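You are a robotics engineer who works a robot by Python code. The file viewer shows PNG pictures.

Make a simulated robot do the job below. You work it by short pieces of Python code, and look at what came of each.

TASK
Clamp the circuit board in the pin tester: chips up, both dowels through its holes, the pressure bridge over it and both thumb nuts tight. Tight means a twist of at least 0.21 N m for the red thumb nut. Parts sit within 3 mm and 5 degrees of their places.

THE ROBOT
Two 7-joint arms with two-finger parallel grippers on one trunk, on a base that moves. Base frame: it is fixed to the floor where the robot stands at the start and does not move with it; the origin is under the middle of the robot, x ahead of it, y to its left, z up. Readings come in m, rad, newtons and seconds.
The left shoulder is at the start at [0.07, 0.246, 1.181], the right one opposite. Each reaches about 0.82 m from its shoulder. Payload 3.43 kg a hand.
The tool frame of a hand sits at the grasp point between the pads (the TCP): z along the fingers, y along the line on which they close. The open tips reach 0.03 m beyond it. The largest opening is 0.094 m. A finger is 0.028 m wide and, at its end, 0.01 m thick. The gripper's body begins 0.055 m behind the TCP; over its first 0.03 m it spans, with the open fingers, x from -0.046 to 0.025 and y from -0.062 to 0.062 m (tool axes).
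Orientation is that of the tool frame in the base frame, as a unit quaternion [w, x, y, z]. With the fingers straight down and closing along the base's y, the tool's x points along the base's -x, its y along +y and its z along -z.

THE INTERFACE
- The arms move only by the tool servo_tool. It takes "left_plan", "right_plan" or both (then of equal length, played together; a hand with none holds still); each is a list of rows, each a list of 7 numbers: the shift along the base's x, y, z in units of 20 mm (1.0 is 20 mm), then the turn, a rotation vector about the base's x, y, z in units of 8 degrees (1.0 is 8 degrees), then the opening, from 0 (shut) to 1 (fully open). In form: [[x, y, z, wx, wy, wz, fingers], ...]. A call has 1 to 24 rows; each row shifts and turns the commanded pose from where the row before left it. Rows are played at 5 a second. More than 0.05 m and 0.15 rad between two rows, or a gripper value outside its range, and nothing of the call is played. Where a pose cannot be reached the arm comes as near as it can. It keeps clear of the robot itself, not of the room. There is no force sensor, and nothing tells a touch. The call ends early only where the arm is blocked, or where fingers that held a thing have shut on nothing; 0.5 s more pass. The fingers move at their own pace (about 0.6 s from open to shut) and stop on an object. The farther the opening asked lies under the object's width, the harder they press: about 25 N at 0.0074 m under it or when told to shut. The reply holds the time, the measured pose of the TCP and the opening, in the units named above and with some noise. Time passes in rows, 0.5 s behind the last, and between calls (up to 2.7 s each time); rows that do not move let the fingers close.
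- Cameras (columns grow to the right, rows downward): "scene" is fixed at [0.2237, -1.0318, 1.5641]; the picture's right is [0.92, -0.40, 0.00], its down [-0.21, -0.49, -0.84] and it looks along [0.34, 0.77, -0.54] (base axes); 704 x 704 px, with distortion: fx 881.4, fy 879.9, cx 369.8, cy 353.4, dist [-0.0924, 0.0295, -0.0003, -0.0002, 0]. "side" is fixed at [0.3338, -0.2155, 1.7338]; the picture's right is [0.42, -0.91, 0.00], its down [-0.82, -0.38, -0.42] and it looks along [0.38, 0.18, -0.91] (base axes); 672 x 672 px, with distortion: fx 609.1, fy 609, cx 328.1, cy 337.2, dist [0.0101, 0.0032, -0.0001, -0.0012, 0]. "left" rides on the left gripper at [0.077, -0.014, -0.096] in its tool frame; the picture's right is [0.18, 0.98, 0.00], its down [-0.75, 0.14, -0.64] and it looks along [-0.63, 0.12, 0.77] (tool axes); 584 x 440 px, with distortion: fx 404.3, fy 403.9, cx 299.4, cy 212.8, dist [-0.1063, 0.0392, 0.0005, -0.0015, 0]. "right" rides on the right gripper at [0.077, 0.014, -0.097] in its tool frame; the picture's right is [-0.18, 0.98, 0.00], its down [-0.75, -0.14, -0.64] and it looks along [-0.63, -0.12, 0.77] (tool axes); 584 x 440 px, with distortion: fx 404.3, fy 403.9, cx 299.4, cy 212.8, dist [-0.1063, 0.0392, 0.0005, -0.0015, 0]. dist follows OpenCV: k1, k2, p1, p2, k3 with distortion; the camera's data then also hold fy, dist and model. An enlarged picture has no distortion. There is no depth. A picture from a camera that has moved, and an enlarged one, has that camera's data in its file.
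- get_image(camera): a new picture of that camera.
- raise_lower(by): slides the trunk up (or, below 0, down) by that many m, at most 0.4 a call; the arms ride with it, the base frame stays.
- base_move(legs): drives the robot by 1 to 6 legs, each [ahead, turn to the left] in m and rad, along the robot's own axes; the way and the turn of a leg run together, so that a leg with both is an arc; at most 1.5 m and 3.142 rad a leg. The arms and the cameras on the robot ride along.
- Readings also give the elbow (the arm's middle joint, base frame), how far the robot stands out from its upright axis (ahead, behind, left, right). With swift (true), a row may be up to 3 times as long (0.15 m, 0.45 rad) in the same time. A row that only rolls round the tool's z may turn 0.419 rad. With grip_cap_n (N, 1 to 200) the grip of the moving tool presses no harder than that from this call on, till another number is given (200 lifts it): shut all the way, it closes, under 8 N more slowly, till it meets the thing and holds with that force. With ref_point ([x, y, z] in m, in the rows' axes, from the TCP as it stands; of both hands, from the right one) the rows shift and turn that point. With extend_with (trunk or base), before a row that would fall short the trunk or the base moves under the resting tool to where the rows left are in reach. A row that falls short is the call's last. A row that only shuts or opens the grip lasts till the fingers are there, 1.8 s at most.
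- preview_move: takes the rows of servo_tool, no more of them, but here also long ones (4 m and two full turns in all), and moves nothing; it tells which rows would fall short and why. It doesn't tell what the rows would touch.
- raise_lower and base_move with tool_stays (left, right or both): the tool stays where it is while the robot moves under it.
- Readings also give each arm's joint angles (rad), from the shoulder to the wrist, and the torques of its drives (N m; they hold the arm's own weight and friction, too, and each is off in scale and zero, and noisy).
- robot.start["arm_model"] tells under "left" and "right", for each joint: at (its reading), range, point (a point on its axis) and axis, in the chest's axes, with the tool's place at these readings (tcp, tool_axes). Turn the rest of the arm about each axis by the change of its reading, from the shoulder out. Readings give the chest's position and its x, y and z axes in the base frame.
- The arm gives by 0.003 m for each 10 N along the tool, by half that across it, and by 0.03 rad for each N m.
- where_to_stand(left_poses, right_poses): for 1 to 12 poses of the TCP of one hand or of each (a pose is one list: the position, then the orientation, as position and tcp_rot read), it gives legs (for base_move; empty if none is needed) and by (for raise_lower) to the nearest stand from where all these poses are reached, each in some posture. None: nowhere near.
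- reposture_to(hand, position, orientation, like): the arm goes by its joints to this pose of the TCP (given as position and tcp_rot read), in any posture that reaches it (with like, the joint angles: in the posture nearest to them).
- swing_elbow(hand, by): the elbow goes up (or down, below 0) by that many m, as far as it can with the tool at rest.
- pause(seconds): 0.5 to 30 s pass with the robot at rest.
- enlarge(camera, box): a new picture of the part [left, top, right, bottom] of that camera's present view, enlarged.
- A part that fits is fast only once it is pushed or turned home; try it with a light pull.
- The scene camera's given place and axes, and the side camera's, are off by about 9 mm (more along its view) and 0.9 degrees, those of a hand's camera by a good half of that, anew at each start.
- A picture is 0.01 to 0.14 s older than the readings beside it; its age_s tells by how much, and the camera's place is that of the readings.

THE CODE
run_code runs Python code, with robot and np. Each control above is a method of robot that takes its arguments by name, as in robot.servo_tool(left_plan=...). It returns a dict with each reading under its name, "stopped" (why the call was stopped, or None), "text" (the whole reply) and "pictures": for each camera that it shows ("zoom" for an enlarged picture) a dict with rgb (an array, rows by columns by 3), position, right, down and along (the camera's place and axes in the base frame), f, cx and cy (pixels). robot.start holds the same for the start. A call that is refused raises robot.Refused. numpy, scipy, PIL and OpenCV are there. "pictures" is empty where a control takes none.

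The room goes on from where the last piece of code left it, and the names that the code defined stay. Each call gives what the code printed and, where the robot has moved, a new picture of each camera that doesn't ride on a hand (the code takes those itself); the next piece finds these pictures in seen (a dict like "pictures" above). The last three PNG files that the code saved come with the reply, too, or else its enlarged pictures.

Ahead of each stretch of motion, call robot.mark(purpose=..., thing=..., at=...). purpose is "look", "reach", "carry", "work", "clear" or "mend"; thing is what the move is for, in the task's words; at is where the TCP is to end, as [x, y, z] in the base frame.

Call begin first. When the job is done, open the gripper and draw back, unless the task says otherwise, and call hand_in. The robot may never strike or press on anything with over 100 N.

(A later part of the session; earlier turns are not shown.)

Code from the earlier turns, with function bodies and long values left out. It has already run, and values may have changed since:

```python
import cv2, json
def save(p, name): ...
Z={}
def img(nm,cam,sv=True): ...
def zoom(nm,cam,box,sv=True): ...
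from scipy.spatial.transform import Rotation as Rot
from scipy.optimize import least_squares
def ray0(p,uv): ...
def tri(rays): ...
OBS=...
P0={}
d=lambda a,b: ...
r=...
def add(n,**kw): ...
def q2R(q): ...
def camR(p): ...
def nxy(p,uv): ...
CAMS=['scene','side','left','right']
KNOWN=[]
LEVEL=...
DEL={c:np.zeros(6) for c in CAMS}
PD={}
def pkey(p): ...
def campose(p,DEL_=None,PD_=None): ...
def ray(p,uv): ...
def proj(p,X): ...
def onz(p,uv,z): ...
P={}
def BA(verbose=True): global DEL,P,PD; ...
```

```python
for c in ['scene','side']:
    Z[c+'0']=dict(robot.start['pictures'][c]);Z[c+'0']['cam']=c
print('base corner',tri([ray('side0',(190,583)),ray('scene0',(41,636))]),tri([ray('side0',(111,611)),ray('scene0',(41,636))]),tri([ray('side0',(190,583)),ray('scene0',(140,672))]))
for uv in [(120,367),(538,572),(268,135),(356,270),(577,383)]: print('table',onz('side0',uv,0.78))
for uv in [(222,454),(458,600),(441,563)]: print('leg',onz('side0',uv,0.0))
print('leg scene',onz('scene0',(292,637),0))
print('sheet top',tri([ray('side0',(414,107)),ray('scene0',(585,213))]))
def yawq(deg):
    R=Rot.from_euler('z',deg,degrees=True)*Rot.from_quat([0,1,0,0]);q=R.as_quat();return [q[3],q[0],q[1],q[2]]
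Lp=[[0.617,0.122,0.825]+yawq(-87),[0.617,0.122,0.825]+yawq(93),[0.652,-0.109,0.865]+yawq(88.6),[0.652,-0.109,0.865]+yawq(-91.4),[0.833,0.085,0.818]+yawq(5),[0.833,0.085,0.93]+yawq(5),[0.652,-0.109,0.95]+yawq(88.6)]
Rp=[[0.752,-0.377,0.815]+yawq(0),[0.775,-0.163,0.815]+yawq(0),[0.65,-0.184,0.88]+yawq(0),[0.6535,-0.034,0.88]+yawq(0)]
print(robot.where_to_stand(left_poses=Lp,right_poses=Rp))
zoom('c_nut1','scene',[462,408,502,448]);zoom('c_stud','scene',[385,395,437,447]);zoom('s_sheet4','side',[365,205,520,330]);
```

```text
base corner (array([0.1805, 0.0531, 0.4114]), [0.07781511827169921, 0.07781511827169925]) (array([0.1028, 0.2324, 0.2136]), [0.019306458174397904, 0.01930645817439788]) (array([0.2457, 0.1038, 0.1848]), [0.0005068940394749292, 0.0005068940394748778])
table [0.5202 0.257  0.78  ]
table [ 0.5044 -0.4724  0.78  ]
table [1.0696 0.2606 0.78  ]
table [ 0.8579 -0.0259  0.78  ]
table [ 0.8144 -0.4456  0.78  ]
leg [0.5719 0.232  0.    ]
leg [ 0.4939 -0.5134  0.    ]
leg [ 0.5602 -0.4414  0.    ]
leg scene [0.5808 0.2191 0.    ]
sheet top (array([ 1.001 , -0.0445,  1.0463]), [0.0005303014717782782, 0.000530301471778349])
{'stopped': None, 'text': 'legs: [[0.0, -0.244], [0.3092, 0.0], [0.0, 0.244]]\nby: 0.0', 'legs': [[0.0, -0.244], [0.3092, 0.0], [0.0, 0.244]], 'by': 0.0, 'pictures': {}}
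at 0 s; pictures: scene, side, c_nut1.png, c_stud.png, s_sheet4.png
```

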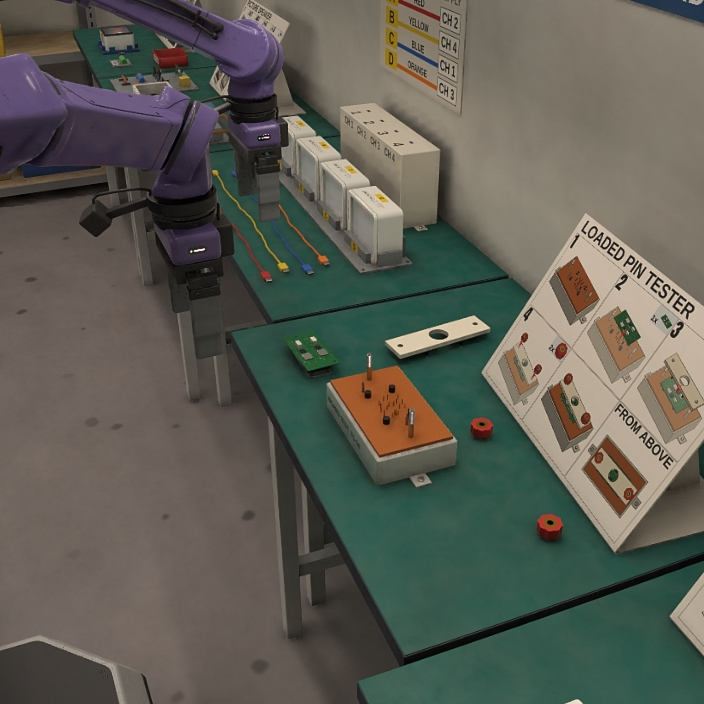

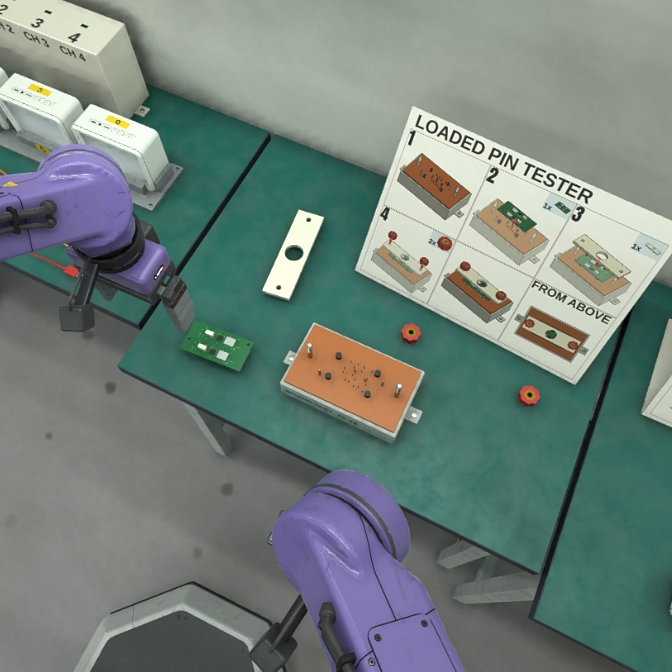

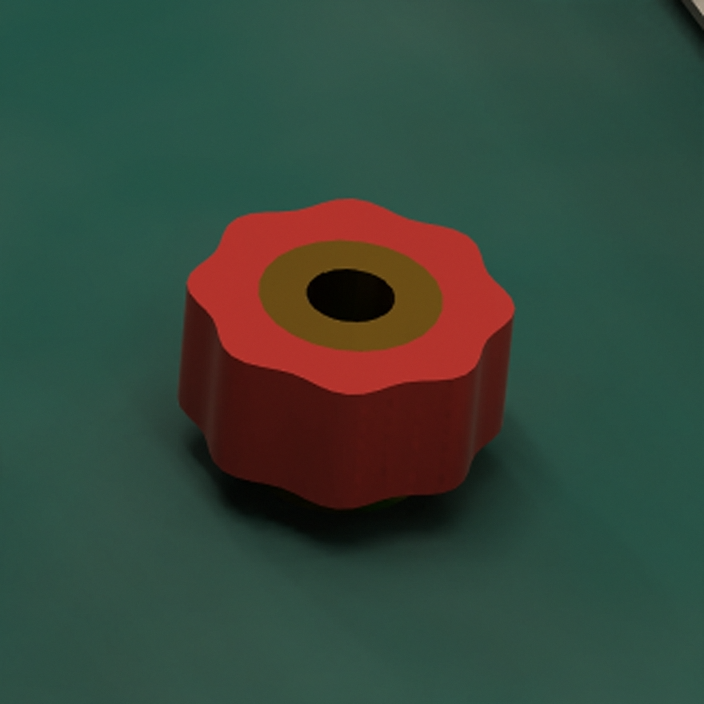

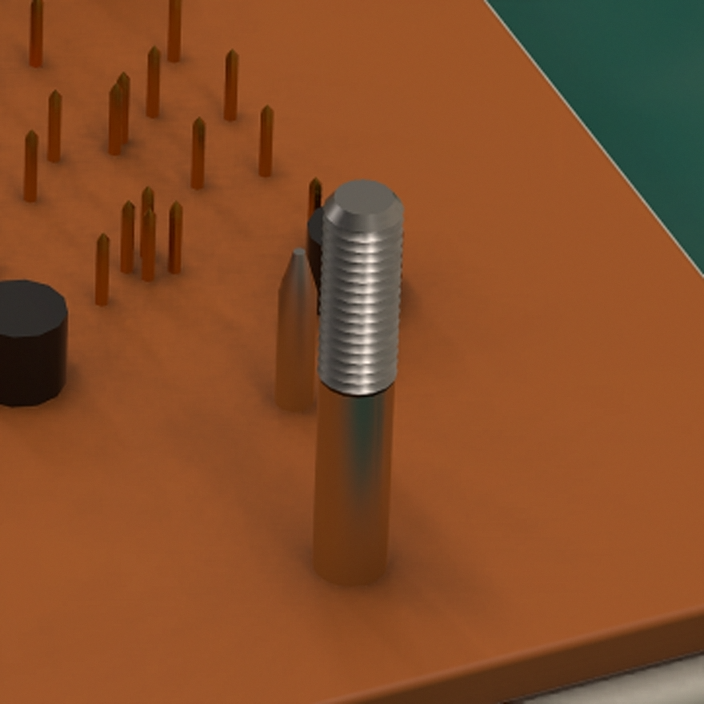

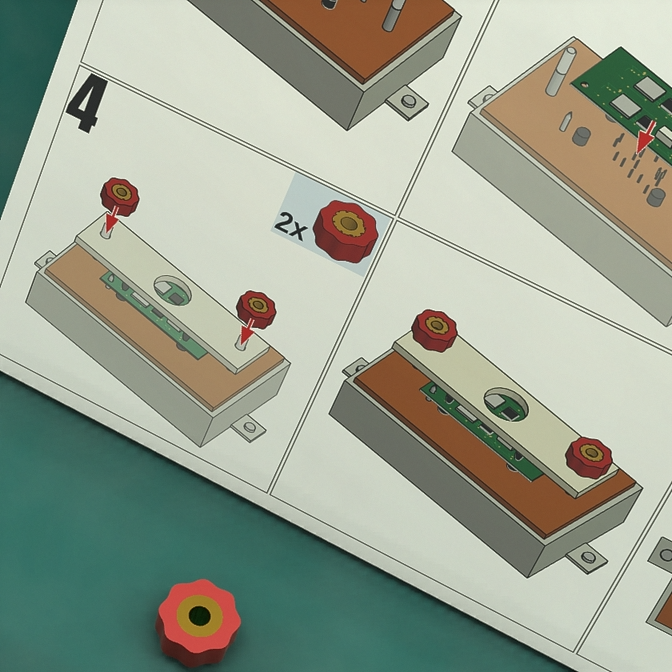

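```python
AM=robot.start['arm_model']
def fk(h,q,full=False):
    m=AM[h];R=np.eye(3);t=np.zeros(3);pts=[];axs=[]
    for i in range(7):
        a=np.array(m['axis'][i]);a/=np.linalg.norm(a);p=np.array(m['point'][i])
        pts.append(R@p+t);axs.append(R@a)
        Ri=Rot.from_rotvec(a*(q[i]-m['at'][i])).as_matrix()
        t=t+R@(p-Ri@p);R=R@Ri
    out=(R@np.array(m['tcp'])+t,R@np.array(m['tool_axes']).T)
    return out+(np.array(pts),np.array(axs)) if full else out
def yawR(deg): return (Rot.from_euler('z',deg,degrees=True)*Rot.from_quat([0,1,0,0])).as_matrix()
def ik(h,pos,R,chest,q0):
    lo,hi=np.array(AM[h]['range']).T
    def f(q):
        t,Rq=fk(h,q);return np.r_[(t+chest-pos)*100,Rot.from_matrix(Rq@R.T).as_rotvec()*30,(q-q0)*0.03]
    s=least_squares(f,np.clip(q0,lo+1e-3,hi-1e-3),bounds=(lo,hi));return s.x,np.linalg.norm(s.fun[:3])/100
for bx in [0.2,0.23]:
    ch=np.array([bx,0,1.1819]);print('base',bx)
    for h,L in [('left',[([0.617,0.122,0.825],-87),([0.617,0.122,0.825],93),([0.652,-0.109,0.865],88.6),([0.652,-0.109,0.865],-91.4),([0.833,0.085,0.818],5),([0.617,0.122,0.93],-87)]),('right',[([0.752,-0.377,0.815],0),([0.775,-0.163,0.815],0),([0.65,-0.184,0.89],0),([0.6535,-0.034,0.89],0)]),('left',[([0.775,-0.163,0.815],0),([0.6535,-0.034,0.89],0),([0.65,-0.184,0.89],0)])]:
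        for pos,y in L:
            q,e=ik(h,np.array(pos),yawR(y),ch,np.array(AM[h]['at']));print(h,pos,y,np.round(q,2),round(e,4))
```

```text
base 0.2
left [0.617, 0.122, 0.825] -87 [ 2.13  0.07  0.4   1.93 -0.9  -0.51 -0.24] 0.0
left [0.617, 0.122, 0.825] 93 [ 2.26 -0.4   0.14  1.93  0.56 -0.34  1.66] 0.0
left [0.652, -0.109, 0.865] 88.6 [ 1.98 -0.4   0.66  1.28 -0.39 -0.97  2.9 ] 0.0
left [0.652, -0.109, 0.865] -91.4 [ 1.98 -0.4   0.66  1.28 -0.39 -0.96 -0.24] 0.0
left [0.833, 0.085, 0.818] 5 [ 1.62 -0.22  0.19  0.64  0.1  -1.16  0.75] 0.0
left [0.617, 0.122, 0.93] -87 [ 2.37  0.26  0.53  2.06 -0.73 -0.79 -0.26] 0.0
right [0.752, -0.377, 0.815] 0 [ 1.86  0.68  0.47  1.32 -0.72 -0.94  0.51] 0.0
right [0.775, -0.163, 0.815] 0 [ 1.8   0.22  0.57  1.25 -0.64 -0.95  0.88] 0.0
right [0.65, -0.184, 0.89] 0 [ 2.22  0.45  0.47  1.96 -0.91 -0.84  1.19] 0.0
right [0.6535, -0.034, 0.89] 0 [ 2.14  0.01  0.63  1.73 -0.65 -0.84  1.32] 0.0
left [0.775, -0.163, 0.815] 0 [ 1.23 -0.4   1.57  0.45 -1.4  -1.51  1.32] 0.0386
left [0.6535, -0.034, 0.89] 0 [ 2.26 -0.4   0.48  1.56 -0.03 -0.76  0.98] 0.0
left [0.65, -0.184, 0.89] 0 [ 1.65 -0.4   1.09  0.94 -0.79 -1.43  1.67] 0.0
base 0.23
left [0.617, 0.122, 0.825] -87 [ 2.18  0.    0.37  2.04 -0.97 -0.41 -0.15] 0.0
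left [0.617, 0.122, 0.825] 93 [ 2.3  -0.4   0.19  2.04  0.59 -0.26  1.6 ] 0.0
left [0.652, -0.109, 0.865] 88.6 [ 2.04 -0.4   0.69  1.4  -0.44 -0.9   2.97] 0.0
left [0.652, -0.109, 0.865] -91.4 [ 2.04 -0.4   0.69  1.4  -0.44 -0.9  -0.17] 0.0
left [0.833, 0.085, 0.818] 5 [ 1.77 -0.22  0.18  0.94  0.08 -0.98  0.72] 0.0
left [0.617, 0.122, 0.93] -87 [ 2.42  0.25  0.52  2.17 -0.78 -0.74 -0.19] 0.0
right [0.752, -0.377, 0.815] 0 [ 1.94  0.75  0.42  1.47 -0.83 -0.89  0.58] 0.0
right [0.775, -0.163, 0.815] 0 [ 1.86  0.25  0.54  1.41 -0.72 -0.87  0.95] 0.0
right [0.65, -0.184, 0.89] 0 [ 2.27  0.47  0.45  2.08 -1.   -0.81  1.28] 0.0
right [0.6535, -0.034, 0.89] 0 [ 2.2   0.    0.63  1.85 -0.69 -0.77  1.38] 0.0
left [0.775, -0.163, 0.815] 0 [ 1.21 -0.4   1.57  0.5  -1.41 -1.55  1.39] 0.024
left [0.6535, -0.034, 0.89] 0 [ 2.32 -0.4   0.53  1.68 -0.07 -0.69  1.03] 0.0
left [0.65, -0.184, 0.89] 0 [ 1.75 -0.4   1.03  1.1  -0.73 -1.33  1.72] 0.0
at 0 s; pictures: none, as the robot has not moved
```

```python
ST={}
LOG=[]
def upd(r,show=('left','right')):
    ST.update({k:v for k,v in r.items() if k not in('pictures','text')});LOG.append(dict(ST))
    if r['stopped']: print('STOPPED',r['stopped'],r['text'])
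    for h in show:
        R=q2R(ST[h+'_tcp_rot']);e=Rot.from_matrix(R@yawR(0).T).as_euler('zyx',degrees=True)
        print('t',ST['time'],h,ST[h+'_position'],'yaw,ty,tx',np.round(e,2),'open',ST[h+'_opening'],'q',ST[h+'_joint angles'],'tau',ST[h+'_joint torques'])
    return r
robot.mark(purpose='reach',thing='circuit board',at=[0.766,0.049,1.094])
r=upd(robot.base_move(legs=[[0.21,-0.12]]))
print(r['text'])
def img(nm,cam,sv=True):
    r=robot.get_image(camera=cam)
    p=r['pictures'][cam]; p['state']=dict(ST); p['cam']=cam; Z[nm]=p
    if sv: save(p,nm+'.png')
    return p
def zoom(nm,cam,box,sv=True):
    r=robot.enlarge(camera=cam,box=[int(round(b)) for b in box])
    p=r['pictures']['zoom']; p['state']=dict(ST); p['cam']=cam; Z[nm]=p
    if sv: save(p,nm+'.png')
    return p
img('left1','left');img('right1','right');
```

```text
t 2.1 left [0.7688, 0.0495, 1.0931] yaw,ty,tx [-6.77  0.11  0.01] open 0.0943 q [2.566, -0.026, 0.311, 1.484, 0.199, -1.3, 0.714] tau [15.52, 3.37, 1.44, -7.21, 0.17, -0.12, 0.34]
t 2.1 right [0.557, -0.2594, 1.105] yaw,ty,tx [-6.77 -0.01  0.11] open 0.094 q [2.941, 0.714, 0.487, 2.248, -0.386, -1.412, 1.232] tau [7.99, -3.0, 5.32, -5.81, 0.13, -0.11, 0.0]
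time: 2.1
left_position: [0.7688, 0.0495, 1.0931]
left_tcp_rot: [-0.001, 0.059, 0.998, 0.0]
left_opening: 0.0943
left_joint angles: [2.566, -0.026, 0.311, 1.484, 0.199, -1.3, 0.714]
left_joint torques: [15.52, 3.37, 1.44, -7.21, 0.17, -0.12, 0.34]
left_elbow: [0.4839, 0.186, 1.4077]
right_position: [0.557, -0.2594, 1.105]
right_tcp_rot: [0.0, 0.059, 0.998, 0.001]
right_opening: 0.094
right_joint angles: [2.941, 0.714, 0.487, 2.248, -0.386, -1.412, 1.232]
right_joint torques: [7.99, -3.0, 5.32, -5.81, 0.13, -0.11, 0.0]
right_elbow: [0.3, -0.4502, 1.3962]
trunk travel left (down, up): [-0.761, 0.079]
robot x, y, heading: [0.2073, -0.0157, -0.123]
stands out: [0.608, 0.272, 0.309, 0.502]
chest position: [0.2113, -0.013, 1.1803]
chest axes: [[0.993, -0.1179, -0.002], [0.1179, 0.993, 0.0003], [0.0019, -0.0006, 1.0]]
at 2 s; pictures: scene, side, left1.png, right1.png
```

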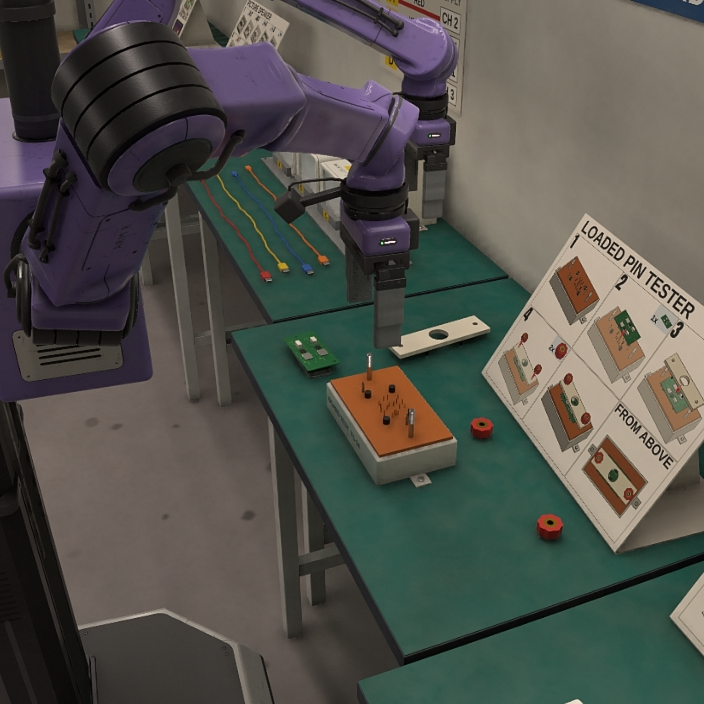

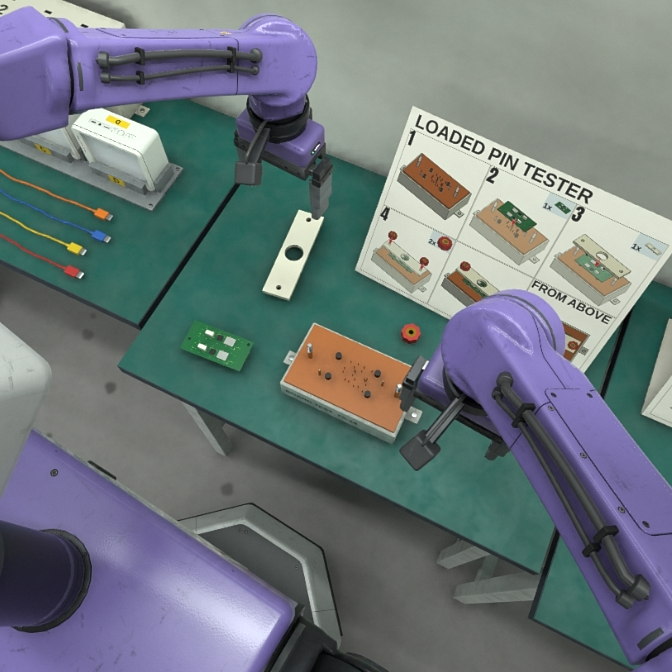

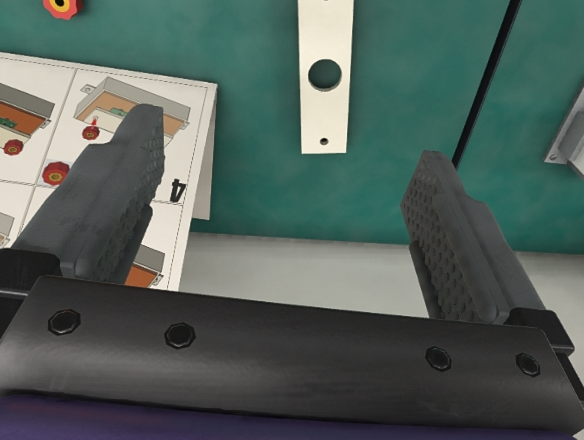

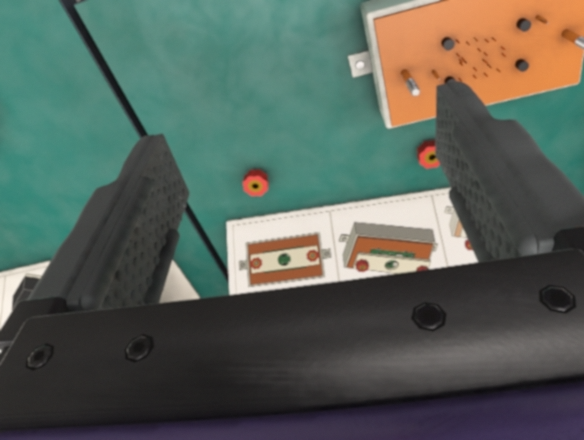

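```python
zoom('l1_bridge','left',[215,0,435,166]);zoom('r1_test','right',[344,0,584,181]);zoom('r1_nut','right',[207,147,305,221]);
def pred(n,names=None):
    H,W=Z[n]['rgb'].shape[:2];o={}
    for k in (names or P):
        c=campose(Z[n]); 
        if (c[1].T@(P[k]-c[0]))[2]<=0: continue
        uv=proj(n,P[k])
        if 0<=uv[0]<W and 0<=uv[1]<H:o[k]=tuple(np.round(uv,1).tolist())
    print(n,o)
for n in ['l1_bridge','r1_test','r1_nut']:pred(n)
```

```text
l1_bridge {'brF': (288.1, 383.3), 'brFL': (343.0, 411.5), 'brFR': (231.5, 414.0)}
r1_test {'studR': (163.8, 237.0), 'dowL': (484.2, 61.2), 'dowR': (218.4, 205.0), 'pBL': (557.6, 203.3), 'pBR': (107.9, 317.9), 'pFR': (69.7, 69.8), 'nut1': (200.1, 386.4), 'rFL': (430.9, 70.2), 'rBL': (422.9, 168.6), 'scL': (566.8, 26.3), 'rFR': (244.5, 123.5), 'rBR': (248.4, 215.1), 'scR': (37.0, 177.7)}
r1_nut {'nut2': (288.8, 237.0)}
at 2 s; pictures: l1_bridge.png, r1_test.png, r1_nut.png
```

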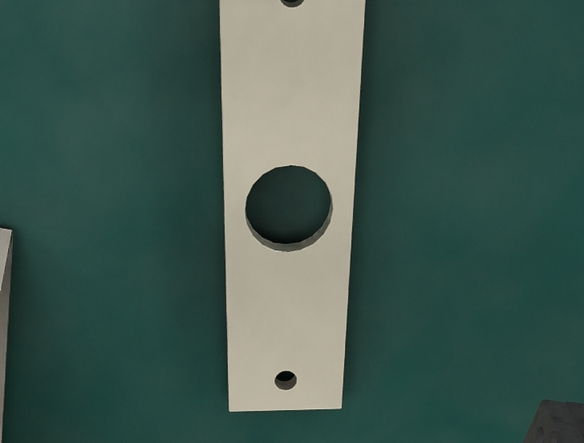

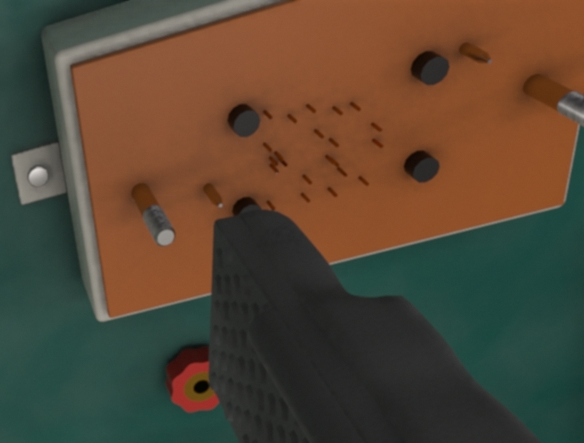

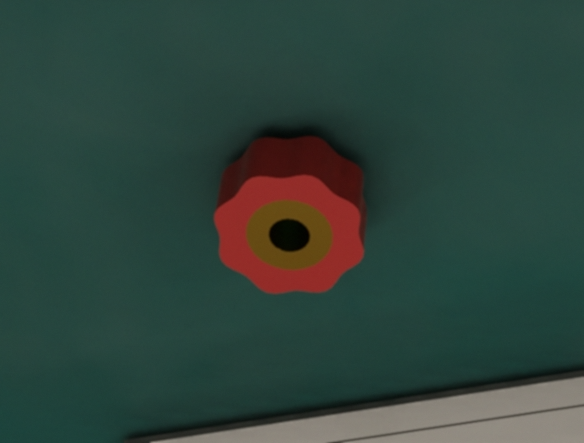

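```python
add('l1_bridge',brF=(285.5,380.3),brFL=(341.5,408.5),brFR=(229,411))
add('r1_test',studR=(165.3,236.3),dowL=(489,60),dowR=(220,205),pBL=(562.5,203),pBR=(108,317),pFR=(72,68),nut1=(201.5,386.5),rFL=(434,69),rBL=(425.5,167.8),rFR=(245,122),scR=(38,175.5))
add('r1_nut',nut2=(289.2,234.7))
OBS['nut2']=[o for o in OBS['nut2'] if o[0]!='right0']
add('s_test',pFL=(48,338));add('l0_test',pFL=(406,126.5))
BA()
CMD={}
def sync(h):
    CMD[h]=[np.array(ST[h+'_position'],float),q2R(ST[h+'_tcp_rot']),CMD.get(h,[0,0,1.0])[2]]
for h in ['left','right']: sync(h)
def mkrows(h,poses):
    p,R,_=CMD[h];rows=[]
    for pp,RR,g in poses:
        rows.append([float(v) for v in np.r_[(np.array(pp)-p)/0.02,np.degrees(Rot.from_matrix(RR@R.T).as_rotvec())/8,g]]);p=np.array(pp);R=RR
    return rows
def play(h,poses,**kw):
    rows=mkrows(h,poses)
    r=robot.servo_tool(**{h+'_plan':rows},**kw);upd(r,(h,))
    CMD[h]=[np.array(poses[-1][0],float),poses[-1][1],poses[-1][2]]
    print('  meas-cmd mm',np.round((np.array(ST[h+'_position'])-CMD[h][0])*1000,1),'deg',np.round(np.degrees(Rot.from_matrix(q2R(ST[h+'_tcp_rot'])@CMD[h][1].T).as_rotvec()),2),'chest',ST['chest position'])
    return r
def prev(h,poses):
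    rows=mkrows(h,poses);a=np.array(rows)
    print(len(rows),'rows max step',np.linalg.norm(a[:,:3],axis=1).max()*0.02,np.radians(np.linalg.norm(a[:,3:6],axis=1).max()*8))
    print(robot.preview_move(**{h+'_plan':rows})['text'])
def ease(n,k=3):
    v=np.array([min(1,(i+0.75)/k,(n-i-0.25)/k) for i in range(n)]);return np.cumsum(v)/v.sum()
def yawof(R): return np.degrees(np.arctan2(-R[0,1],R[1,1]))
def bez(pts,s):
    pts=[np.array(p,float) for p in pts]
    while len(pts)>1: pts=[a+(b-a)*s for a,b in zip(pts[:-1],pts[1:])]
    return pts[0]
def path(h,via,dyaw,n,g=None,Rend=None,ys=(0,1),gs=(0,1),k=3):
    p,R,g0=CMD[h];g=g0 if g is None else g
    if Rend is None: Rend=yawR(yawof(R)+dyaw)
    Rz=lambda a:Rot.from_euler('z',a,degrees=True).as_matrix()
    fix=Rot.from_matrix((Rz(dyaw)@R).T@Rend).as_rotvec()
    ss=np.linspace(0,1,200);C=np.array([bez([p]+list(via),s) for s in ss]);L=np.r_[0,np.cumsum(np.linalg.norm(np.diff(C,axis=0),axis=1))]+ss*1e-9;L/=L[-1]
    out=[]
    for s in ease(n,k):
        u=np.clip((s-ys[0])/(ys[1]-ys[0]),0,1);w=np.clip((s-gs[0])/(gs[1]-gs[0]),0,1)
        out.append((bez([p]+list(via),np.interp(s,L,ss)),Rz(dyaw*u)@R@Rot.from_rotvec(fix*u).as_matrix(),float(g0+(g-g0)*w)))
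    return out
bc=np.mean([P[k] for k in['bFL','bBL','bBR','bFR']],0);v=P['bFL']+P['bBL']-P['bFR']-P['bBR'];byaw=np.degrees(np.arctan2(v[1],v[0]));print(bc,byaw)
pl=path('left',[[bc[0]+0.01,bc[1],1.02],[bc[0],bc[1],0.875]],byaw-yawof(CMD['left'][1]),15,g=0.8)
prev('left',pl)
```

```text
scene [-0.0087 -0.0039 -0.0046 -0.0023  0.0013 -0.0042] [0.0023 0.0016 0.0032 0.0013 0.002  0.0015]
side [-0.0011  0.0034 -0.0008 -0.0133 -0.0005  0.0007] [0.0025 0.0022 0.0021 0.0024 0.0025 0.0019]
left [ 0.0022 -0.0006 -0.006   0.0047  0.0051  0.0008] [0.0021 0.0012 0.0015 0.0023 0.0031 0.0023]
right [ 0.0002  0.0049  0.0012 -0.003  -0.0013  0.004 ] [0.0019 0.0013 0.0013 0.0024 0.0024 0.0021]
studL [ 0.6525 -0.0351  0.8775] [0.0013 0.002  0.0016]
studR [ 0.6488 -0.1846  0.8775] [0.0013 0.0019 0.0016]
dowL [ 0.6308 -0.0618  0.8509] [0.0012 0.002  0.0017]
dowR [ 0.6554 -0.1579  0.8509] [0.0013 0.0019 0.0017]
pFL [ 0.598  -0.0139  0.8315] [0.0012 0.0021 0.0017]
pBL [ 0.7071 -0.0175  0.8315] [0.0015 0.0022 0.0017]
pBR [ 0.7025 -0.2061  0.8315] [0.0014 0.0019 0.0017]
pFR [ 0.5939 -0.2029  0.8315] [0.0012 0.0019 0.0017]
holeA [0.6078 0.168  0.8025] [0.0013 0.0025 0.0018]
holeB [0.6391 0.0735 0.8025] [0.0013 0.0023 0.0018]
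bFL [0.5858 0.1736 0.8025] [0.0013 0.0025 0.0018]
bBL [0.6411 0.1764 0.8025] [0.0014 0.0026 0.0018]
bBR [0.6462 0.0667 0.8025] [0.0014 0.0023 0.0018]
bFR [0.591  0.0644 0.8025] [0.0012 0.0023 0.0018]
brN [0.7569 0.0766 0.8015] [0.0016 0.0024 0.0019]
brF [0.9057 0.0901 0.8014] [0.0021 0.0025 0.0019]
brNL [0.7398 0.0998 0.8014] [0.0016 0.0024 0.0019]
brNR [0.7446 0.0502 0.8014] [0.0016 0.0023 0.0019]
brFL [0.9182 0.116  0.8014] [0.0021 0.0026 0.0019]
brFR [0.9227 0.0668 0.8014] [0.0021 0.0025 0.0019]
nut1 [ 0.7739 -0.164   0.8016] [0.0017 0.002  0.0019]
nut2 [ 0.7507 -0.3778  0.8016] [0.0017 0.0019 0.0019]
rFL [ 0.6321 -0.0756  0.8409] [0.0012 0.002  0.0017]
rBL [ 0.6698 -0.0766  0.8409] [0.0013 0.002  0.0017]
scL [0.6526 0.0015 0.7874] [0.0014 0.0022 0.0019]
rFR [ 0.6305 -0.1434  0.8409] [0.0012 0.0019 0.0017]
rBR [ 0.6682 -0.1442  0.8409] [0.0014 0.0019 0.0017]
scR [ 0.6473 -0.2217  0.7874] [0.0013 0.0019 0.0019]
rms 0.517972445749325 big [('pBR', 'r0_test', array([-0.3, -2.1]))]
known [-0.1 -0.9  0.3 -0.4 -0.7 -0.2  0.1  0.5]
[0.616  0.1203 0.8025] 92.70415723162635
15 rows max step 0.023274806230847128 0.1388874353325821
every row is in reach
at 2 s; pictures: scene, side
```

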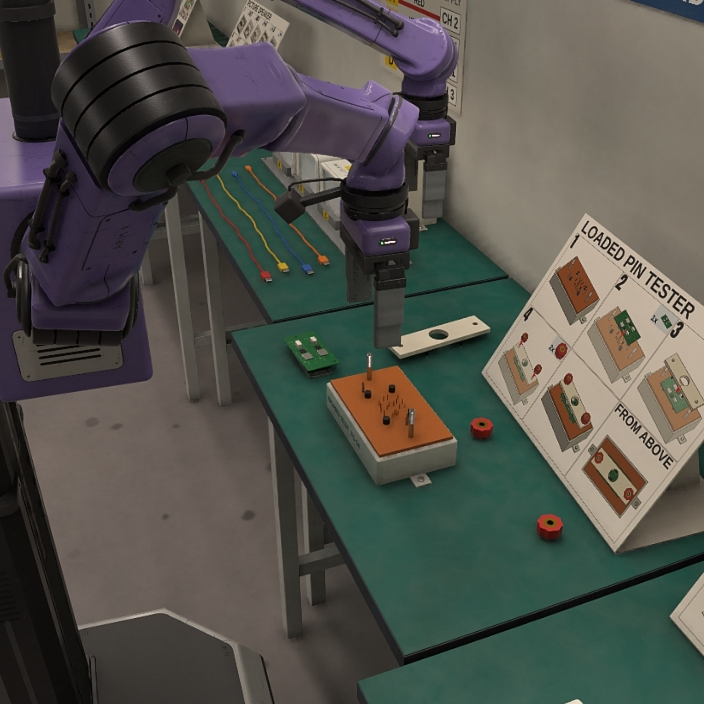

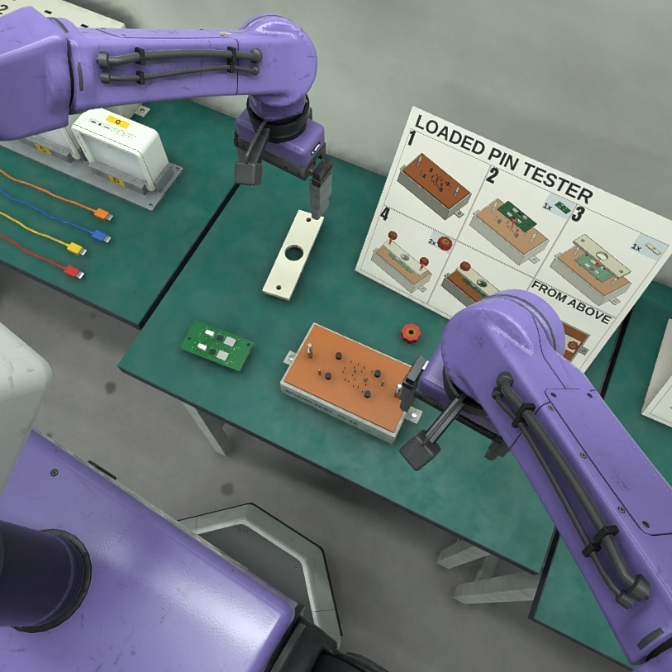

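```python
robot.mark(purpose='reach',thing='circuit board',at=[float(bc[0]),float(bc[1]),0.826])
play('left',pl)
img('left2','left');pred('left2')
def zat(nm,cam,X,w,sv=True):
    ref=Z[cam+'0'] if cam in('scene','side') else img('_tmp',cam,False)
    u,v=proj(ref,X);H,W=ref['rgb'].shape[:2];hh=w*H/W
    u=np.clip(u,w/2,W-w/2);v=np.clip(v,hh/2,H-hh/2)
    p=zoom(nm,cam,[u-w/2,v-hh/2,u+w/2,v+hh/2],sv);return p
zat('c2','scene',[bc[0],bc[1],0.85],140)
zat('l2_board','left',bc,260);pred('l2_board')
```

```text
t 5.8 left [0.6138, 0.1216, 0.8754] yaw,ty,tx [92.75 -0.08  0.08] open 0.0758 q [2.464, -0.274, 0.11, 2.182, 0.602, -0.328, 1.576] tau [12.07, 3.12, -1.77, -2.53, 0.06, 0.02, 0.39]
  meas-cmd mm [-2.2  1.3  0.4] deg [ 0.08 -0.08  0.05] chest [0.2087, -0.0127, 1.1805]
left2 {'holeA': (284.1, 191.3), 'bFL': (320.9, 206.5), 'bBL': (220.2, 192.1), 'brNL': (2.9, 1.1)}
l2_board {'holeA': (283.9, 412.5), 'bBL': (144.9, 414.0)}
at 6 s; pictures: scene, side, left2.png, c2.png, l2_board.png
```

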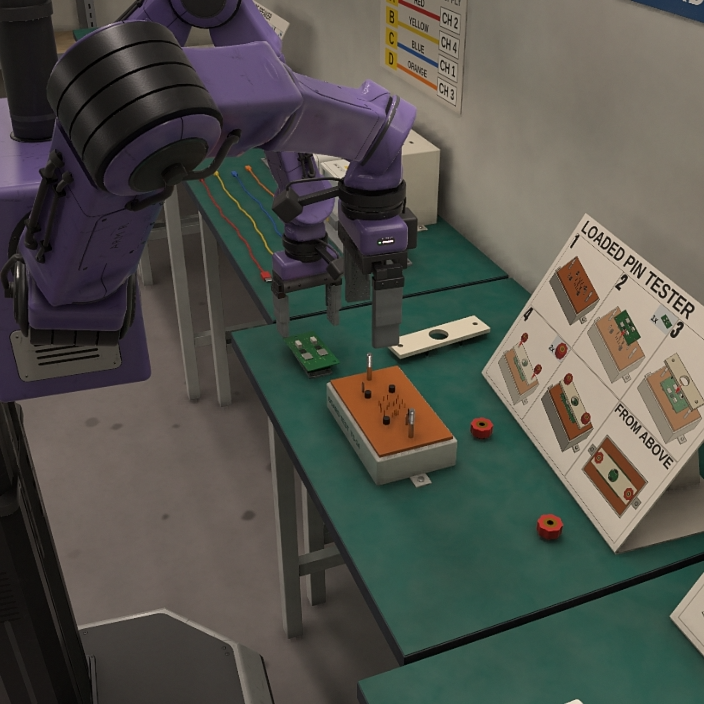

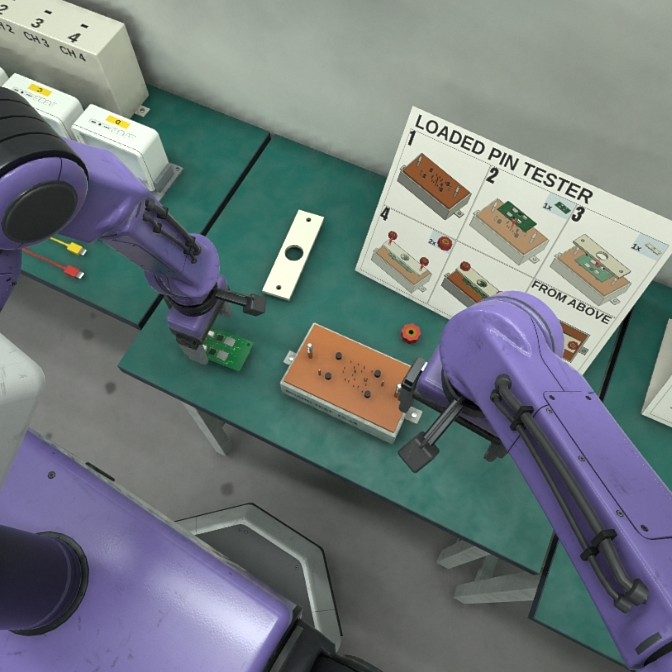

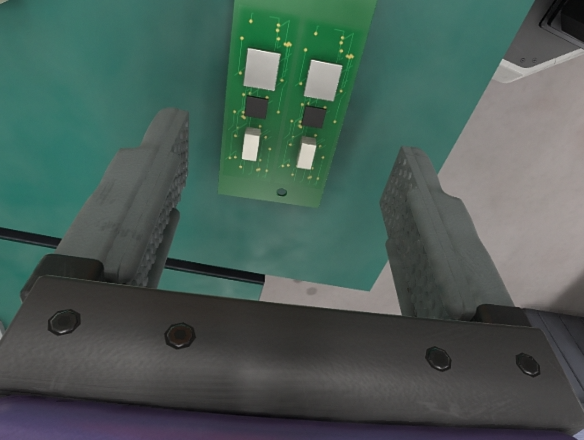

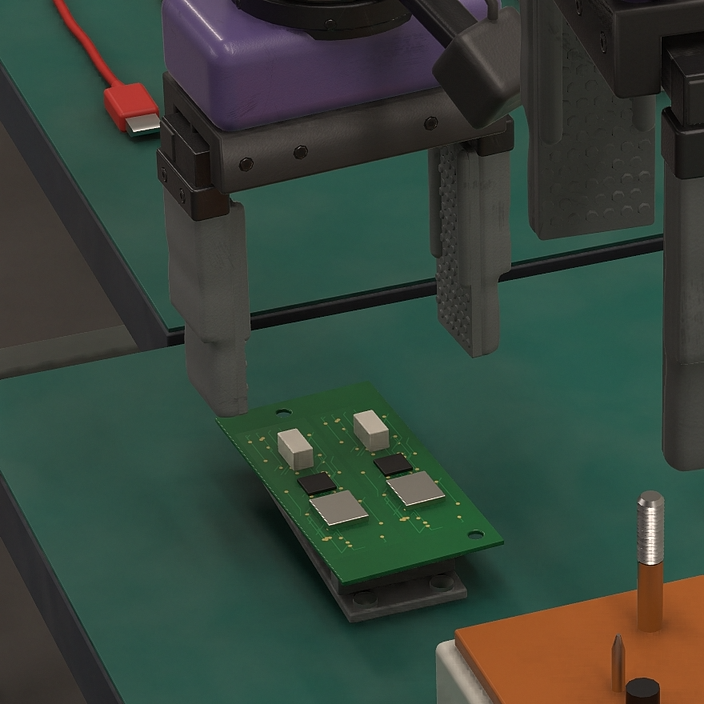

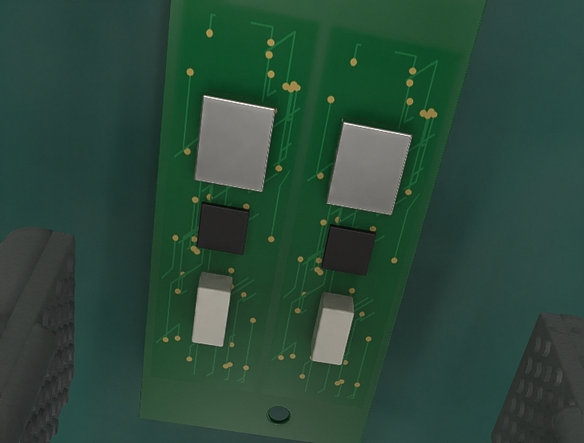

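```python
add('l2_board',g1=(209.5,33),g2=(353.5,62),g3=(190,72),g4=(331,99.5),g5=(271,239.5),g6=(394,260.5),holeA=(279,414.5))
add('l0_board',g1=(138,289.5),g2=(142.5,186),g3=(166,303),g4=(172.5,201),g5=(291,244),g6=(303,136.5))
add('s_board',g1=(469.5,288.5),g2=(426.5,373),g3=(449.5,270),g4=(406,354.5),g5=(316,294),g6=(271,379))
add('c_board',g1=(467,372),g2=(358.5,399),g3=(464.5,353),g4=(357,380.5),g5=(331.5,309.5),g6=(224.5,336.5))
def gold(n,uv,w=6):
    a=Z[n]['rgb'].astype(float);u,v=uv
    for it in range(3):
        u0,v0=int(round(u)),int(round(v));s=a[v0-w:v0+w+1,u0-w:u0+w+1,0];m=np.clip(s-(np.percentile(s,30)*0.6+s.max()*0.4),0,None)
        yy,xx=np.mgrid[-w:w+1,-w:w+1];u=u0+(m*xx).sum()/m.sum();v=v0+(m*yy).sum()/m.sum()
    return (float(u),float(v))
G=['g1','g2','g3','g4','g5','g6']
for k in G:
    new=[(n,gold(n,uv)) for n,uv in OBS[k]];print(k,[np.round(np.array(a[1])-b[1],1) for a,b in zip(new,OBS[k])]);OBS[k]=new
LEVEL[3]+=G
BA()
zoom('l2_fa','left',[20,90,320,380]);zoom('l2_fb','left',[300,120,584,400]);zoom('c2_hand','scene',[266,255,356,345]);
for n in ['l2_fa','l2_fb']:print(Z[n]['f'],Z[n]['cx'],Z[n]['cy'],Z[n]['rgb'].shape)
```

```text
g1 [array([-0.4, -0.4]), array([-0.4, -0.8]), array([-0.5, -0.6]), array([-1.1, -0.9])]
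g2 [array([-0.4, -0.4]), array([-0.1, -0.6]), array([-0.5, -0.4]), array([-0.6, -0.2])]
g3 [array([-0.3, -0.4]), array([-0.3, -0.3]), array([-0.6, -0.4]), array([-0.5, -0.5])]
g4 [array([-0.6, -0.5]), array([-0.8, -0.3]), array([-0.3, -0.6]), array([-0.6, -0.6])]
g5 [array([-0.3, -0.8]), array([-0.2, -0.6]), array([-0.7, -0.4]), array([-0.3, -0.5])]
g6 [array([-0.2, -0.5]), array([-0.5, -0.4]), array([-0.4, -0.6]), array([-0.7, -0.7])]
scene [-0.0082 -0.0037 -0.005  -0.0022  0.0008 -0.0042] [0.0022 0.0016 0.0027 0.0013 0.0017 0.0015]
side [-0.0016  0.0034 -0.0006 -0.0129 -0.0007  0.0003] [0.0022 0.002  0.0019 0.0022 0.0022 0.0018]
left [ 0.0033 -0.0008 -0.0058  0.0044  0.005   0.0005] [0.0009 0.0009 0.0009 0.0022 0.0027 0.0022]
right [ 0.0007  0.0046  0.0014 -0.0028 -0.0009  0.0037] [0.0012 0.0012 0.0011 0.0023 0.0023 0.002 ]
studL [ 0.6527 -0.0342  0.8769] [0.0005 0.0006 0.001 ]
studR [ 0.6491 -0.1838  0.8769] [0.0007 0.0007 0.001 ]
dowL [ 0.6309 -0.0609  0.8502] [0.0005 0.0006 0.001 ]
dowR [ 0.6556 -0.1571  0.8502] [0.0006 0.0007 0.001 ]
pFL [ 0.5981 -0.013   0.8308] [0.0005 0.0006 0.001 ]
pBL [ 0.7074 -0.0165  0.8309] [0.0006 0.0007 0.001 ]
pBR [ 0.7028 -0.2053  0.8309] [0.0007 0.0008 0.001 ]
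pFR [ 0.5941 -0.2022  0.8308] [0.0006 0.0008 0.001 ]
holeA [0.6077 0.169  0.8021] [0.0006 0.0006 0.001 ]
holeB [0.6391 0.0744 0.8021] [0.0005 0.0005 0.001 ]
bFL [0.5857 0.1746 0.8021] [0.0006 0.0006 0.001 ]
bBL [0.641  0.1774 0.8021] [0.0006 0.0006 0.001 ]
bBR [0.6463 0.0677 0.8021] [0.0005 0.0005 0.001 ]
bFR [0.591  0.0654 0.8021] [0.0005 0.0005 0.001 ]
brN [0.7571 0.0777 0.8008] [0.0007 0.0006 0.0012]
brF [0.9061 0.0913 0.8008] [0.0009 0.0008 0.0012]
brNL [0.7399 0.1009 0.8008] [0.0007 0.0006 0.0012]
brNR [0.7448 0.0512 0.8008] [0.0007 0.0006 0.0012]
brFL [0.9185 0.1172 0.8008] [0.001  0.0008 0.0012]
brFR [0.9231 0.0679 0.8008] [0.001  0.0008 0.0012]
nut1 [ 0.7742 -0.1631  0.8008] [0.0008 0.0008 0.0012]
nut2 [ 0.7512 -0.3771  0.8008] [0.001  0.0011 0.0012]
rFL [ 0.6323 -0.0748  0.8402] [0.0006 0.0006 0.001 ]
rBL [ 0.67   -0.0757  0.8402] [0.0006 0.0006 0.001 ]
scL [0.6528 0.0025 0.7867] [0.0007 0.0006 0.0012]
rFR [ 0.6307 -0.1426  0.8402] [0.0006 0.0007 0.001 ]
rBR [ 0.6684 -0.1434  0.8402] [0.0007 0.0007 0.001 ]
scR [ 0.6475 -0.2209  0.7867] [0.0007 0.0008 0.0012]
g1 [0.6381 0.0861 0.8021] [0.0005 0.0005 0.001 ]
g2 [0.6112 0.0849 0.8021] [0.0005 0.0005 0.001 ]
g3 [0.6406 0.0937 0.8021] [0.0005 0.0005 0.001 ]
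g4 [0.6137 0.0924 0.8021] [0.0005 0.0005 0.001 ]
g5 [0.619  0.1234 0.8021] [0.0005 0.0005 0.001 ]
g6 [0.5921 0.1221 0.8021] [0.0005 0.0005 0.001 ]
rms 0.49728294631243547 big [('pBR', 'r0_test', array([-0.3, -2. ]))]
known [ 0.1 -0.8  0.5 -0.4 -0.6 -0.2  0.3  0.5]
584.7 467.1 187.1 (443, 584, 3)
601.1 103.6 146.0 (443, 584, 3)
at 6 s; pictures: l2_fa.png, l2_fb.png, c2_hand.png
```

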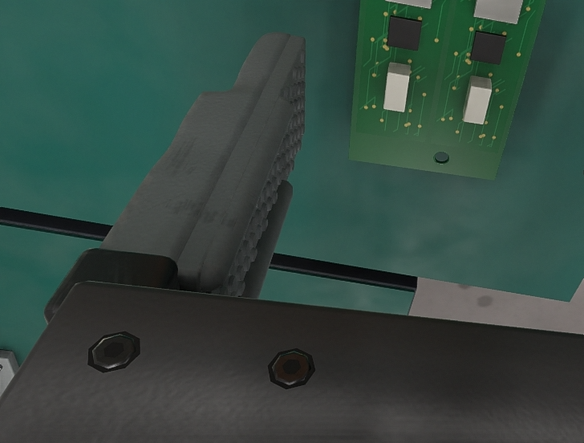

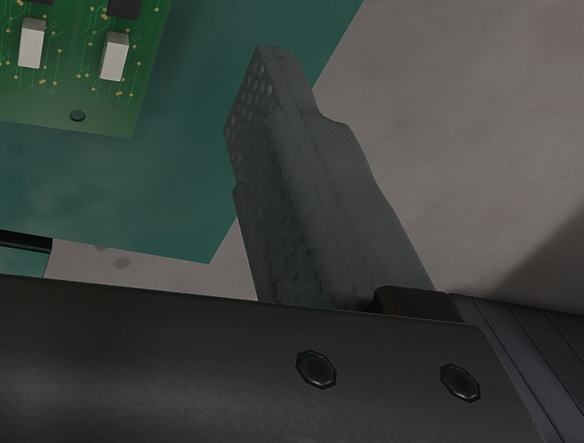

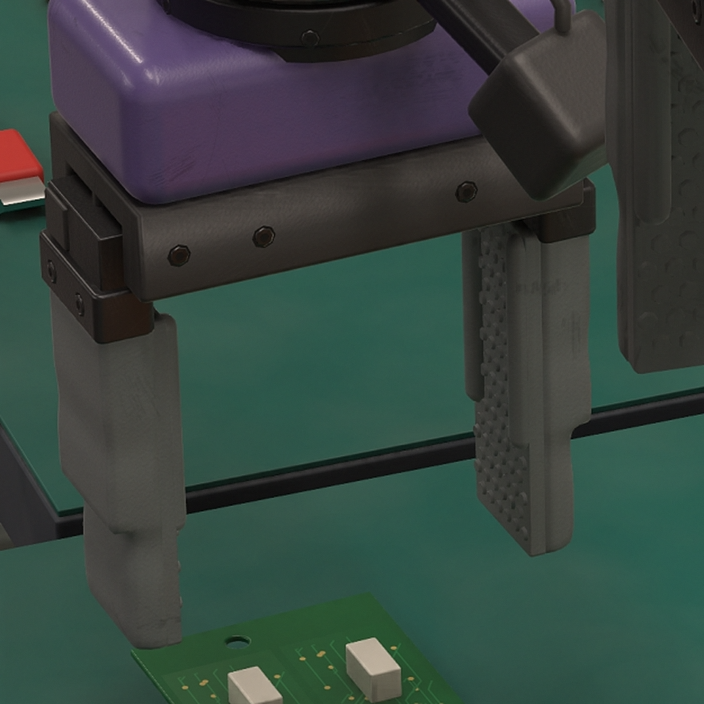

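```python
for k in G: OBS[k]=[(n,(uv[0]+0.5,uv[1]+0.5)) for n,uv in OBS[k]]
add('l2_fa',bBL=(350,159.5),bFL=(496,180))
BA(False)
def totool(h,X,st=None):
    st=st or ST;return q2R(st[h+'_tcp_rot']).T@(np.array(X)-np.array(st[h+'_position']))
for a,b in [(('l2_fb',(460,382.5)),(179,255)),(('l2_fb',(315.5,369)),(263.5,237)),(('l2_fa',(291.5,368.5)),(467,191)),(('l2_fa',(305,39)),(531,556)),(('l2_fb',(258,45)),(181,643))]:
    X,e=tri([ray(*a),ray('c2_hand',b)]);print(totool('left',X),e)
bc=np.mean([P[k] for k in['bFL','bBL','bBR','bFR']],0);v=P['bFL']+P['bBL']-P['bFR']-P['bBR'];byaw=np.degrees(np.arctan2(v[1],v[0]));print(bc,byaw,totool('left',bc))
# visibility of holes after the grasp
for sh in [0,0.003,0.006]:
    for k in ['holeA','holeB']:
        X=P[k]-bc+np.array(ST['left_position'])+[0,sh,-0.0235];print(sh,k,proj('left2',X))
```

```text
rms 0.48835709954242296 big [('pBR', 'r0_test', array([-0.3, -2. ]))]
known [ 0.1 -0.8  0.6 -0.4 -0.5 -0.2  0.3  0.5]
[ 0.0265  0.0401 -0.065 ] [7.710883185536077e-05, 7.710883185537882e-05]
[ 0.0266  0.0225 -0.065 ] [0.00021744126889396994, 0.00021744126889377936]
[ 0.0293 -0.0195 -0.0669] [0.0003729109957642894, 0.0003729109957642619]
[ 0.0142 -0.038   0.0298] [0.00023619477576973397, 0.00023619477576999513]
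[0.0153 0.0399 0.0292] [0.0001681256598192546, 0.0001681256598194275]
[0.616  0.1213 0.802 ] 92.75466965870343 [ 0.0005 -0.002   0.0734]
0 holeA [283.2438 261.7795]
0 holeB [245.7546  26.9572]
0.003 holeA [281.8573 266.2537]
0.003 holeB [244.1544  37.0649]
0.006 holeA [280.5002 270.6324]
0.006 holeB [242.6022  46.9136]
at 6 s; pictures: none, as the robot has not moved
```

```python
st0={k:v for k,v in robot.start.items() if k not in('pictures','text','arm_model')}
for n in Z:
    if 'left_position' not in Z[n].get('state',{}): Z[n]['state']=st0
for n in ['left0','left1','left2','right0','right1']:
    p=Z[n];h=p['cam'];R=q2R(p['state'][h+'_tcp_rot'])
    print(n,totool(h,p['position'],p['state']),Rot.from_matrix(R.T@camR(p)).as_rotvec())
for st in [st0]+LOG:
    for h in ['left','right']:
        t,R=fk(h,st[h+'_joint angles']);C=np.array(st['chest axes']).T
        print(h,(C@t+st['chest position']-st[h+'_position'])*1000,np.degrees(Rot.from_matrix(C@R@q2R(st[h+'_tcp_rot']).T).as_rotvec()))
```

```text
left0 [ 0.0761 -0.0151 -0.0959] [-0.5806 -0.482   1.3262]
left1 [ 0.077  -0.0156 -0.0955] [-0.5805 -0.4809  1.3263]
left2 [ 0.0772 -0.0142 -0.0964] [-0.5813 -0.4826  1.3265]
right0 [ 0.0765  0.0139 -0.096 ] [-0.5046 -0.6097  1.6768]
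right1 [ 0.0766  0.0137 -0.0963] [-0.5036 -0.6077  1.6757]
left [ 0.272  -0.5372  0.8505] [ 0.0111 -0.0338 -0.0299]
right [1.0389 0.8691 1.3548] [-0.0133 -0.0121 -0.0088]
left [-0.9124 -0.5076 -0.9607] [ 0.0263 -0.044  -0.0344]
right [-0.6116 -0.1822 -0.6011] [-0.0109  0.0509  0.0163]
left [-0.7491 -1.2565 -0.5563] [ 0.0059  0.0163 -0.0856]
right [-0.8097 -0.3016  0.804 ] [-0.0367  0.055   0.005 ]
at 6 s; pictures: none, as the robot has not moved
```

```python
for i in '01':
    a,b=Z['left'+i],Z['right'+i];print(camR(a).T@(b['position']-a['position']),Rot.from_matrix(camR(a).T@camR(b)).as_rotvec())
img('right2','right',False)
for n in ['left0','left1','left2','right0','right1','right2']:
    p=Z[n];h=p['cam'];st=p['state'];t,R=fk(h,st[h+'_joint angles']);C=np.array(st['chest axes']).T
    print(n,(C@R).T@(p['position']-C@t-st['chest position']),Rot.from_matrix((C@R).T@camR(p)).as_rotvec(),totool(h,p['position'],st))
```

```text
[-0.2664 -0.1668 -0.1554] [-0.0012 -0.2357  0.2829]
[-0.2656 -0.1656 -0.1548] [-0.0002 -0.2363  0.2833]
left0 [ 0.0763 -0.0146 -0.0951] [-0.5801 -0.4814  1.3258] [ 0.0761 -0.0151 -0.0959]
left1 [ 0.0761 -0.015  -0.0966] [-0.5797 -0.4804  1.3257] [ 0.077  -0.0156 -0.0955]
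left2 [ 0.076  -0.0151 -0.097 ] [-0.5812 -0.4822  1.325 ] [ 0.0772 -0.0142 -0.0964]
right0 [ 0.0775  0.013  -0.0947] [-0.5046 -0.6093  1.6768] [ 0.0765  0.0139 -0.096 ]
right1 [ 0.0761  0.0139 -0.0968] [-0.5045 -0.6082  1.6759] [ 0.0766  0.0137 -0.0963]
right2 [ 0.076   0.0144 -0.0958] [-0.5065 -0.6114  1.6737] [ 0.0767  0.014  -0.0966]
at 6 s; pictures: none, as the robot has not moved
```

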